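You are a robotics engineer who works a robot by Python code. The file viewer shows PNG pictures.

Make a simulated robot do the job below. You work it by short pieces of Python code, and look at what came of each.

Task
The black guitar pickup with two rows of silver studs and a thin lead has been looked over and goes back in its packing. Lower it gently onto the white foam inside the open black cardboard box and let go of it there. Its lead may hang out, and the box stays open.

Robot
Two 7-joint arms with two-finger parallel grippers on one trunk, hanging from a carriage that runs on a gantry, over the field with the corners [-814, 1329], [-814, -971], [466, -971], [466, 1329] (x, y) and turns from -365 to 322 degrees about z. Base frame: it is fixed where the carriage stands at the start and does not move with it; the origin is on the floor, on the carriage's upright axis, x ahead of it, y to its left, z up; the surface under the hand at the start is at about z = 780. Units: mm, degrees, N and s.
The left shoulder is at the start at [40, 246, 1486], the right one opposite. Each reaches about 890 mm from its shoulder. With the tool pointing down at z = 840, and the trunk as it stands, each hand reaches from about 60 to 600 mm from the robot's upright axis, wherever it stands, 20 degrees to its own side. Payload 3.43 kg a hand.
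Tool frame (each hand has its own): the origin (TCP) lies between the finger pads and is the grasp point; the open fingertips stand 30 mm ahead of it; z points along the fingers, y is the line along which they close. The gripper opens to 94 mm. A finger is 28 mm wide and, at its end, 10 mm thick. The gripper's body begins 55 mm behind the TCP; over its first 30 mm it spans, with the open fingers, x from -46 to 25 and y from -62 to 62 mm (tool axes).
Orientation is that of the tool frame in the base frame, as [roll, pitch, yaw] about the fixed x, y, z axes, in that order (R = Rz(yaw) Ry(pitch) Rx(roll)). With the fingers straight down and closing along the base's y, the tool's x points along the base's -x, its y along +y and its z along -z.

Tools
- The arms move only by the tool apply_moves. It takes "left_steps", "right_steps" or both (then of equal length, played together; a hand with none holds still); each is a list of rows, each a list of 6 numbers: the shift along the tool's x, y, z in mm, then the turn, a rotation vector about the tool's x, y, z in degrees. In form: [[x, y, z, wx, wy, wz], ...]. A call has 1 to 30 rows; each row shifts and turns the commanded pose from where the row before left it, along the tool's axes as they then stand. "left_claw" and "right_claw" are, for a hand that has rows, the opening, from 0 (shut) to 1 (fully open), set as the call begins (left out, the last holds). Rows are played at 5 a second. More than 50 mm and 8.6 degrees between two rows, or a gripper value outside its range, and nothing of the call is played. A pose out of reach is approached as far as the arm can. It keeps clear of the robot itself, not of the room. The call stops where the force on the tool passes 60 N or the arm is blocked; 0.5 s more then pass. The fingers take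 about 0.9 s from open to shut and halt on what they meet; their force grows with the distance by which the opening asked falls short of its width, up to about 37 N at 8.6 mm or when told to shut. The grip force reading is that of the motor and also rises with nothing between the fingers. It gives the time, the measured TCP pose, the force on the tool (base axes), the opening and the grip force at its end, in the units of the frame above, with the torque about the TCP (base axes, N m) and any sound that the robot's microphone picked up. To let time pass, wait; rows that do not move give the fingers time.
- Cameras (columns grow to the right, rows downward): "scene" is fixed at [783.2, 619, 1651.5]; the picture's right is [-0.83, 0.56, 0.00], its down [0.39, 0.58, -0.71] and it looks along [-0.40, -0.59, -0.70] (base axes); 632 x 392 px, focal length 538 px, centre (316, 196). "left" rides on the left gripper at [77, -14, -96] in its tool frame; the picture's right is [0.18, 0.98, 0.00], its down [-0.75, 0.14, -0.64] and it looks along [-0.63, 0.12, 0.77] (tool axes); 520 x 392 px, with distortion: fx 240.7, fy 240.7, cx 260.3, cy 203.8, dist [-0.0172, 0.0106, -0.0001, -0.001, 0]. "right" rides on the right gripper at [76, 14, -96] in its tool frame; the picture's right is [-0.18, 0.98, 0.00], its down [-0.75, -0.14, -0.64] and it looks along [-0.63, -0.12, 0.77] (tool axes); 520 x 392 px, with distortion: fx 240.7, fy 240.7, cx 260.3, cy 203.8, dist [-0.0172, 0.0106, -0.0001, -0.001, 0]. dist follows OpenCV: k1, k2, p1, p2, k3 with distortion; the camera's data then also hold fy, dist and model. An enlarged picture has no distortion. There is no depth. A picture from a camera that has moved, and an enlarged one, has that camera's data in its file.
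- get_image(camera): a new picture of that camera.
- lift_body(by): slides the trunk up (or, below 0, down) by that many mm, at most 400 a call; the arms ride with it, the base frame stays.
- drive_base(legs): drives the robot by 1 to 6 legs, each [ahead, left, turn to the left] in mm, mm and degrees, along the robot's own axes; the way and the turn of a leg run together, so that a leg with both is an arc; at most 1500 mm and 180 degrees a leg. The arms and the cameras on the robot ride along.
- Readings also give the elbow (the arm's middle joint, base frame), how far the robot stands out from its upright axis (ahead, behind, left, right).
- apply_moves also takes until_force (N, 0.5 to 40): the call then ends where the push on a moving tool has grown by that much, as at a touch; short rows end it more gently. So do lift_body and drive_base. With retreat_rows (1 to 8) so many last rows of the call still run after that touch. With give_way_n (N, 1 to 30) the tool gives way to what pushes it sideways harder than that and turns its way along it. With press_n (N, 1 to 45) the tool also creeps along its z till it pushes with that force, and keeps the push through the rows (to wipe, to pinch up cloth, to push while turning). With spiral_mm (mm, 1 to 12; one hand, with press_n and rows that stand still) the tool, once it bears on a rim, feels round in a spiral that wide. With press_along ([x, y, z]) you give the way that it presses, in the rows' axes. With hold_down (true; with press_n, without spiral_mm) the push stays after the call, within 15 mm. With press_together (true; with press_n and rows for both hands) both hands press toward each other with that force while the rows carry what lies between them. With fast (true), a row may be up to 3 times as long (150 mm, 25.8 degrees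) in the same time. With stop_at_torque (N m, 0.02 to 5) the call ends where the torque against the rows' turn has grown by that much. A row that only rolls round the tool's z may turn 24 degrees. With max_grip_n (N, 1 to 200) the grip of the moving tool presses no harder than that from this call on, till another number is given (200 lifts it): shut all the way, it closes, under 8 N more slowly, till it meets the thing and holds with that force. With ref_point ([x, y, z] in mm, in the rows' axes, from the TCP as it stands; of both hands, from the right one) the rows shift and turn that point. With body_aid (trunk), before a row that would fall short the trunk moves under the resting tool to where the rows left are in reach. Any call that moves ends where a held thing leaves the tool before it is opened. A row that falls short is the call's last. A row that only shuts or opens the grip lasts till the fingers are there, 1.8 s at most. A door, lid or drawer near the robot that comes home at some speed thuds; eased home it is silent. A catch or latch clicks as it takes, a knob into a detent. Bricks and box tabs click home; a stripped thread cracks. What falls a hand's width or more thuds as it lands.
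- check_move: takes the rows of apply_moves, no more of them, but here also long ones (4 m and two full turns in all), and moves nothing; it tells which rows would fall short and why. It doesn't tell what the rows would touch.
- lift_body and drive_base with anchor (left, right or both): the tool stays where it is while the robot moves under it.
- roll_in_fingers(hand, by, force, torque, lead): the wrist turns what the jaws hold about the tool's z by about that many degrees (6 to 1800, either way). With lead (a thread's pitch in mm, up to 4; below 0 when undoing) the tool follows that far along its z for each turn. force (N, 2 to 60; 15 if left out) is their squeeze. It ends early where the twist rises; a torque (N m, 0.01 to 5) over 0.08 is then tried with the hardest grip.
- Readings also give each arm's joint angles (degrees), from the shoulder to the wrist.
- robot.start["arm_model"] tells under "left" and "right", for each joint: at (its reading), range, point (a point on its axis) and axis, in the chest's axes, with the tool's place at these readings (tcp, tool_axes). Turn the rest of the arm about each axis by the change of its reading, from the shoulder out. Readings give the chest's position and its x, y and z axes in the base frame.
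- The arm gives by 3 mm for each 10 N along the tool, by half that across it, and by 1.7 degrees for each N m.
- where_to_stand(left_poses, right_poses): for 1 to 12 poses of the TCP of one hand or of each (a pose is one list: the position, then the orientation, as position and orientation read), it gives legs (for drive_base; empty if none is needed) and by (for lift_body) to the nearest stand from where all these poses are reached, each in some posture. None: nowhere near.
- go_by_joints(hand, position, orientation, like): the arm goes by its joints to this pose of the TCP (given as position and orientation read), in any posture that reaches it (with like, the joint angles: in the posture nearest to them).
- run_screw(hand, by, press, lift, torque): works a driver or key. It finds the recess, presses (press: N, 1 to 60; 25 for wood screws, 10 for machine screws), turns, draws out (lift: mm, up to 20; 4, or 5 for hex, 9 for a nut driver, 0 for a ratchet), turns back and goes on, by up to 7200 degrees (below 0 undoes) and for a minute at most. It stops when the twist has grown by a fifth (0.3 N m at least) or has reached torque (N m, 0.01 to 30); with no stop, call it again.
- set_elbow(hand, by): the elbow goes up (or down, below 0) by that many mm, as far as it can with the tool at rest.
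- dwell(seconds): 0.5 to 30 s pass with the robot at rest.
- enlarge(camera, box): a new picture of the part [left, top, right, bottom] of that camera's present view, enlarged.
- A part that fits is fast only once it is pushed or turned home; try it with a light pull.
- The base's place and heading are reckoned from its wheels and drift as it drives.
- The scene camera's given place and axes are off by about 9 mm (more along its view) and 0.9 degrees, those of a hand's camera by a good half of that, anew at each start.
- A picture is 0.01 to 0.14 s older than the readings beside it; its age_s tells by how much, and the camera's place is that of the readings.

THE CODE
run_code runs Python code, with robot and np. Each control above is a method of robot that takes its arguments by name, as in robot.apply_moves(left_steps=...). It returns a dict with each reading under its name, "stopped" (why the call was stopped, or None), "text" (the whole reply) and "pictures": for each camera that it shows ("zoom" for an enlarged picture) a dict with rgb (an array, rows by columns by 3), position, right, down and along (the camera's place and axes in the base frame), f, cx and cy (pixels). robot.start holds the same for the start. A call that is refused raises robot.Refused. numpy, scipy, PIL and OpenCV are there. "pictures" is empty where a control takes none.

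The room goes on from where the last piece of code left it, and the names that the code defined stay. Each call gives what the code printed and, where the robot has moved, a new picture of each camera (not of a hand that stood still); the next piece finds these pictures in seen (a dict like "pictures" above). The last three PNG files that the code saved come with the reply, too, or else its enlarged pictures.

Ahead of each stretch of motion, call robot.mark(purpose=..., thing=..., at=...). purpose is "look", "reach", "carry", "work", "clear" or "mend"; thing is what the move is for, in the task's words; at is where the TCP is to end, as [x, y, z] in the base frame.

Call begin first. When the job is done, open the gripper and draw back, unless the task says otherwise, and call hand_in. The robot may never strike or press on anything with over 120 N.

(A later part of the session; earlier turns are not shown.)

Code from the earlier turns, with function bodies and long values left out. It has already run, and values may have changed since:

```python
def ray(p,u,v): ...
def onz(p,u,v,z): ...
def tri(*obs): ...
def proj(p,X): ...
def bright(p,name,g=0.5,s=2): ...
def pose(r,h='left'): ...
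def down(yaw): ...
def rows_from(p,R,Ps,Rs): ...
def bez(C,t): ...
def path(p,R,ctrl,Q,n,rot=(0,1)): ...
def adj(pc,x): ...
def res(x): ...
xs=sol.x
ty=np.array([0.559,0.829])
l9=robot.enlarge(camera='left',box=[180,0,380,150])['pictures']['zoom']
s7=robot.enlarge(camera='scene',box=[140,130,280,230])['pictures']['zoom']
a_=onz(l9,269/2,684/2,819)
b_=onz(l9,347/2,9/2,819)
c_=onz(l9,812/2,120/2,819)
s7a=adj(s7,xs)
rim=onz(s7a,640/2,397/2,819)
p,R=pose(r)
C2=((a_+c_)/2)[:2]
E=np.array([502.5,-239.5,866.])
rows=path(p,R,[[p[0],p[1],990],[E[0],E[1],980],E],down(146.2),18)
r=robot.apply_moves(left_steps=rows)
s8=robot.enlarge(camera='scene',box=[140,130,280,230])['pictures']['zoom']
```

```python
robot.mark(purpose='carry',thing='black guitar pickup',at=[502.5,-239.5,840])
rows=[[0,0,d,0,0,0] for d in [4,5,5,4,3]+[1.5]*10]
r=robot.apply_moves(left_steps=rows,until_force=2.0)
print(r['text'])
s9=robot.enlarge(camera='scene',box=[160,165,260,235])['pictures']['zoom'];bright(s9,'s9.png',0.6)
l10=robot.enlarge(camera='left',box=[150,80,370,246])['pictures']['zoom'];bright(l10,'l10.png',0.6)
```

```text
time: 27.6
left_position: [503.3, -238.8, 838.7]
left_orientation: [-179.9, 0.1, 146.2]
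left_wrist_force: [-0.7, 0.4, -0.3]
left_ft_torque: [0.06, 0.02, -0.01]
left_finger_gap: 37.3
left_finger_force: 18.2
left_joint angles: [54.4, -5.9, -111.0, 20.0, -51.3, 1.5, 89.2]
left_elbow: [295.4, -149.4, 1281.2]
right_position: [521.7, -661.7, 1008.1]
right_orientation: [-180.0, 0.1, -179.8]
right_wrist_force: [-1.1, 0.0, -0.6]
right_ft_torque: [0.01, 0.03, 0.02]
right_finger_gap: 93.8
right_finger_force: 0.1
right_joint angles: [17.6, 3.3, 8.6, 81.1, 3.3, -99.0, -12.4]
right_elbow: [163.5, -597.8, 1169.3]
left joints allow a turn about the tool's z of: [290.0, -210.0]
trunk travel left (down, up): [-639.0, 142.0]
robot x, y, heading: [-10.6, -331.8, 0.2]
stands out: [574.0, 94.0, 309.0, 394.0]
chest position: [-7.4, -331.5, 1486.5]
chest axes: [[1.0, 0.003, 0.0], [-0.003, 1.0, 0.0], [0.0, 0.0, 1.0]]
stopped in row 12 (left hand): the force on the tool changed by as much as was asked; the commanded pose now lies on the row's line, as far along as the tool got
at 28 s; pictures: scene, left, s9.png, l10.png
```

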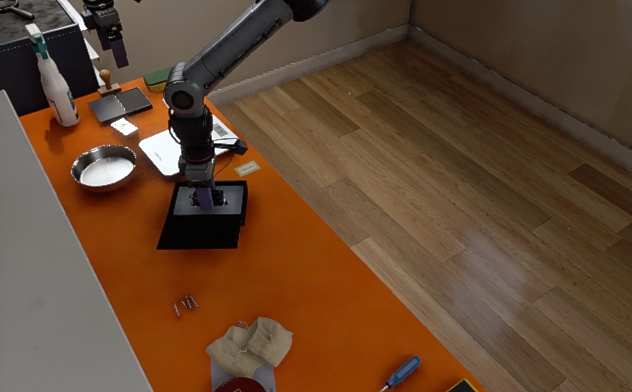

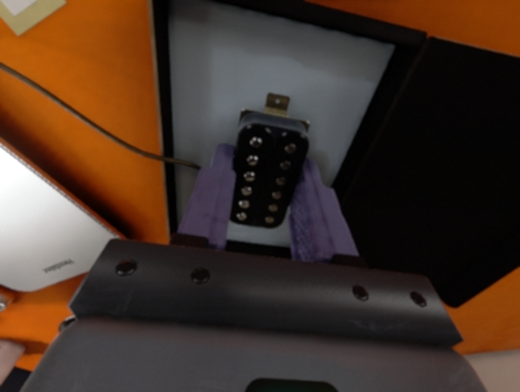

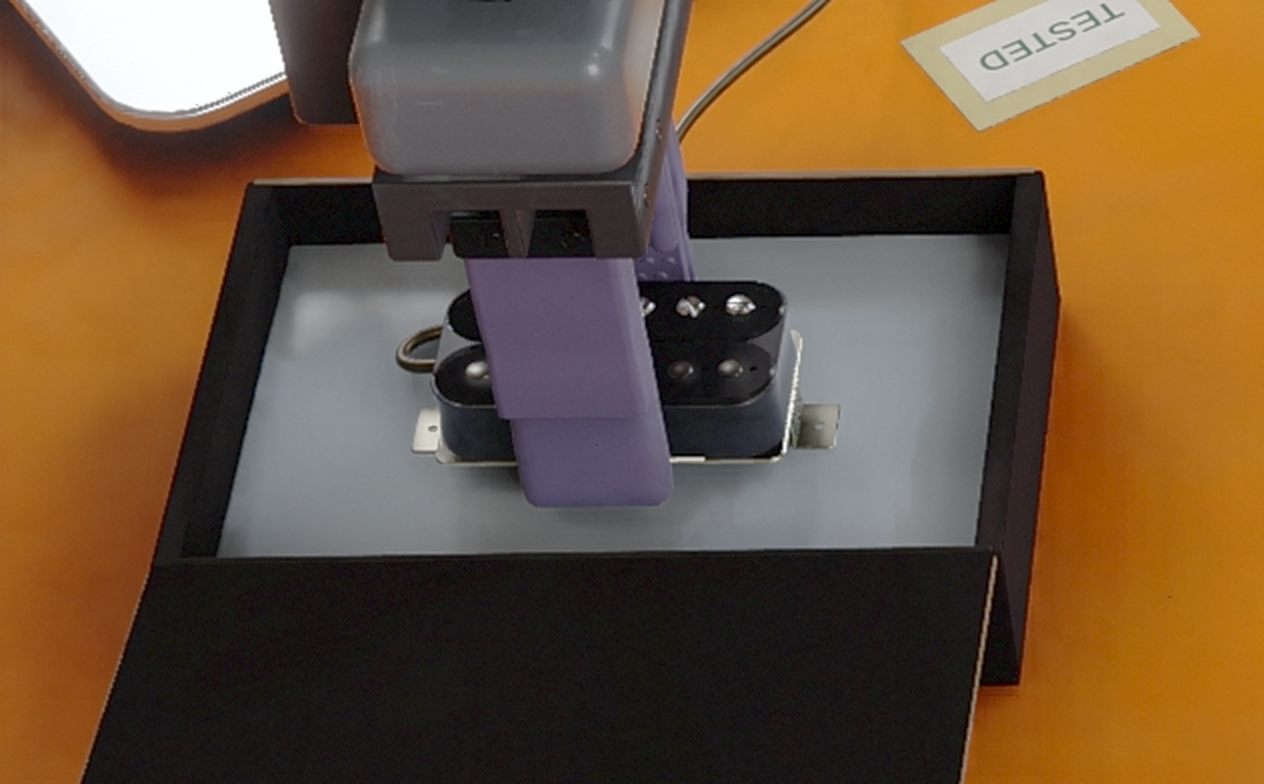

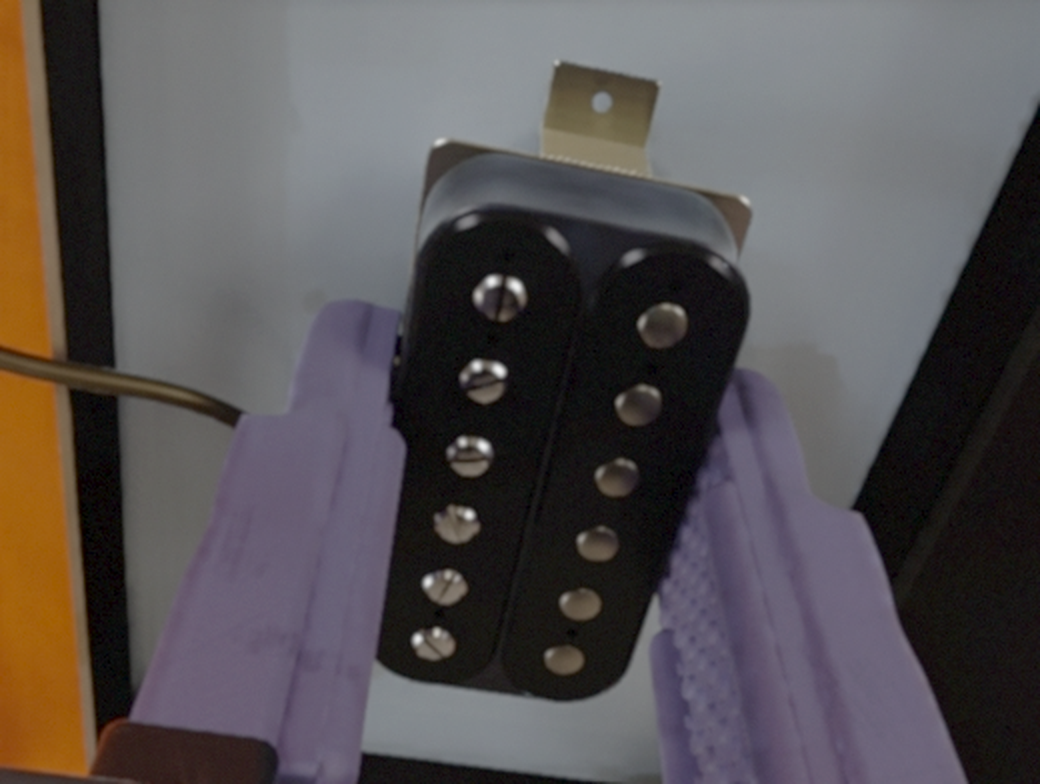

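```python
p,R=pose(r)
U=np.array([p[0]-15,p[1]+5,985.])
robot.mark(purpose='clear',thing='black guitar pickup',at=U.tolist())
r=robot.apply_moves(left_steps=[[0]*6],left_claw=0.51)
print({k:r[k] for k in r if k.startswith('left_') or k=='stopped'})
if r['left_finger_gap']>44:
    rows=path(p,R,[[p[0],p[1],900],[p[0],p[1],940],U],R,11)
    r=robot.apply_moves(left_steps=rows)
    print(r['text'])
s10=robot.enlarge(camera='scene',box=[140,135,290,255])['pictures']['zoom'];bright(s10,'s10.png',0.6)
l11=robot.enlarge(camera='left',box=[130,0,390,196])['pictures']['zoom'];bright(l11,'l11.png',0.6)
```

```text
{'stopped': None, 'left_position': [503.4, -238.7, 838.8], 'left_orientation': [-179.9, 0.1, 146.2], 'left_wrist_force': [0.0, 0.3, 0.1], 'left_mean force': [0.22, -0.14, -0.16], 'left_ft_torque': [0.01, -0.02, 0.01], 'left_finger_gap': 48.3, 'left_finger_force': 0.1, 'left_joint angles': [54.4, -5.9, -111.0, 19.9, -51.3, 1.5, 89.2], 'left_elbow': [295.4, -149.4, 1281.2]}
time: 30.9
left_position: [488.1, -234.7, 984.3]
left_orientation: [-179.9, 0.1, 146.2]
left_wrist_force: [-0.4, -0.1, 0.2]
left_ft_torque: [0.01, -0.02, 0.01]
left_finger_gap: 48.3
left_finger_force: 0.0
left_joint angles: [68.4, 17.0, -99.2, 70.7, -68.3, -14.3, 108.7]
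left_elbow: [340.0, -17.7, 1356.5]
right_position: [521.7, -661.5, 1008.1]
right_orientation: [-180.0, 0.1, -179.8]
right_wrist_force: [-0.2, 0.0, 0.3]
right_ft_torque: [-0.04, 0.01, 0.01]
right_finger_gap: 93.8
right_finger_force: 0.1
right_joint angles: [17.6, 3.3, 8.6, 81.2, 3.3, -99.1, -12.4]
right_elbow: [163.5, -597.8, 1169.3]
left joints allow a turn about the tool's z of: [310.0, -70.0]
trunk travel left (down, up): [-639.0, 142.0]
robot x, y, heading: [-10.6, -331.8, 0.2]
stands out: [574.0, 94.0, 392.0, 394.0]
chest position: [-7.4, -331.4, 1486.1]
chest axes: [[1.0, 0.003, 0.0], [-0.003, 1.0, 0.0], [0.0, 0.0, 1.0]]
at 31 s; pictures: scene, left, s10.png, l11.png
```

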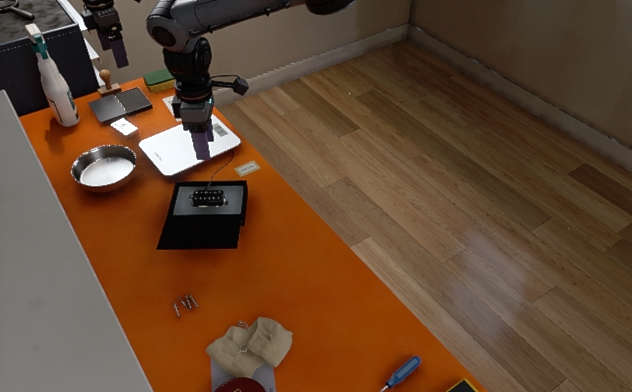

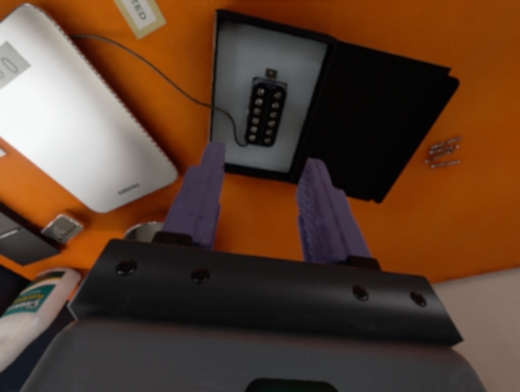

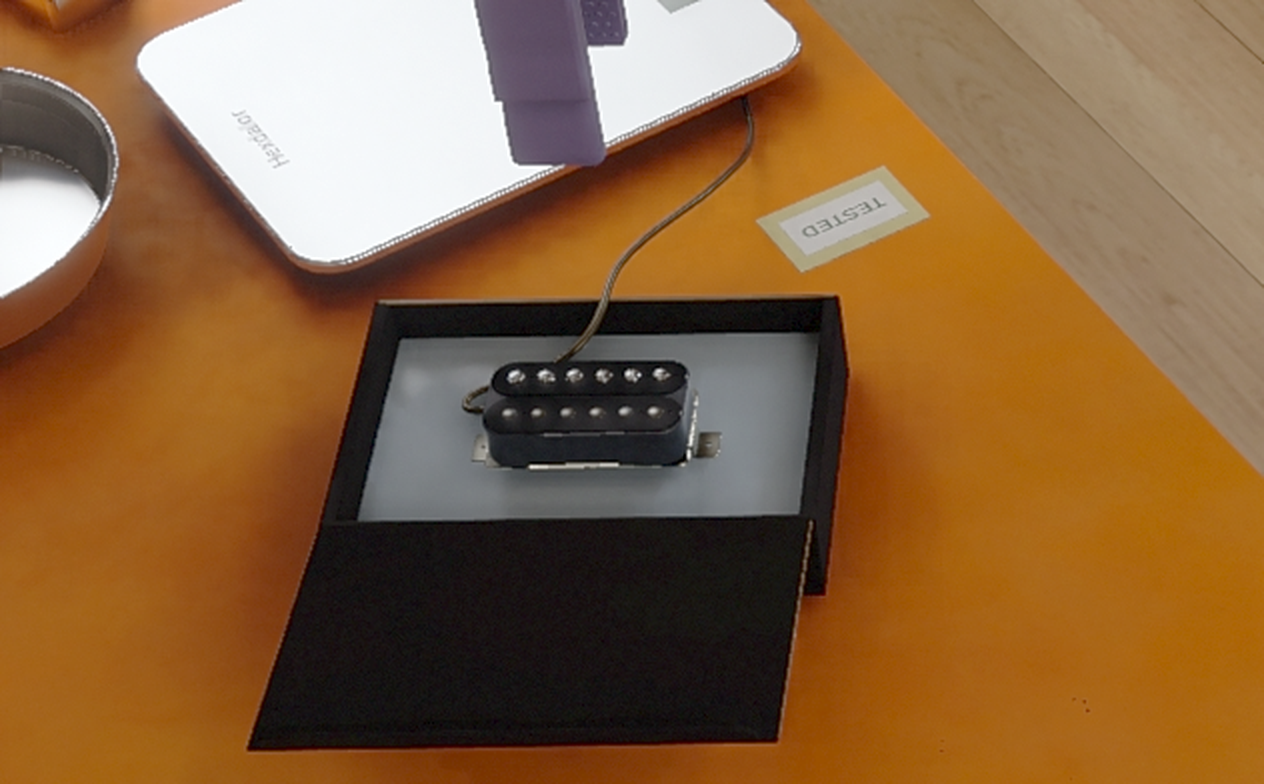

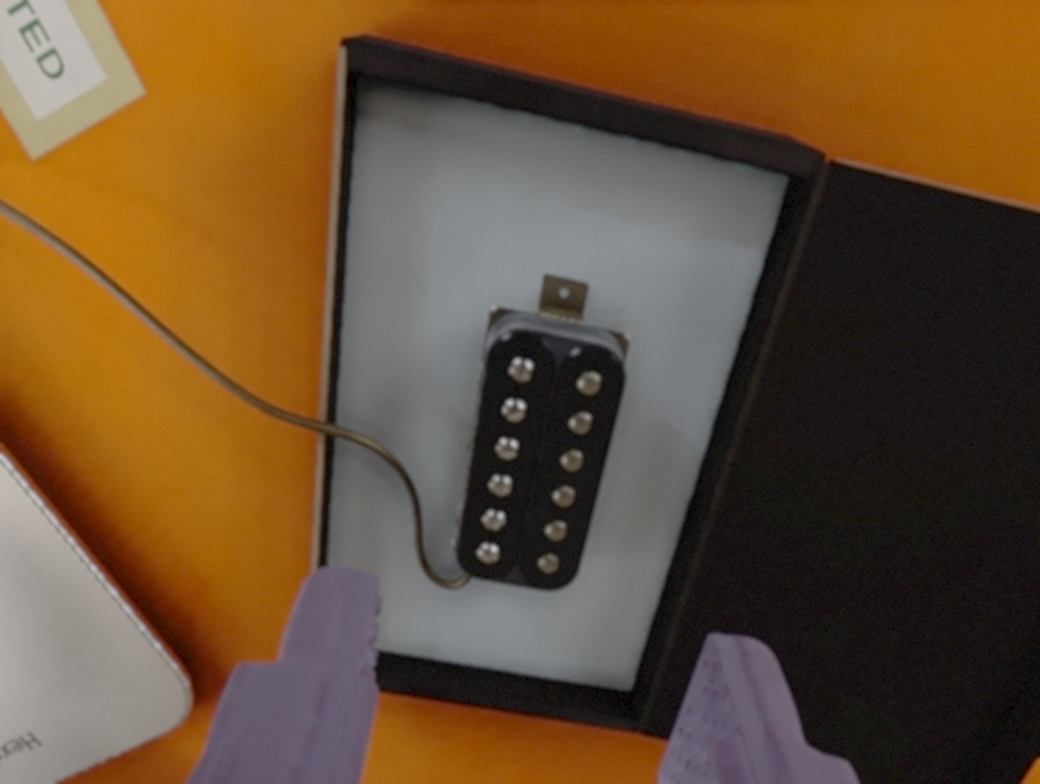

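Request:
hand_in()

```text
Handed in.
```

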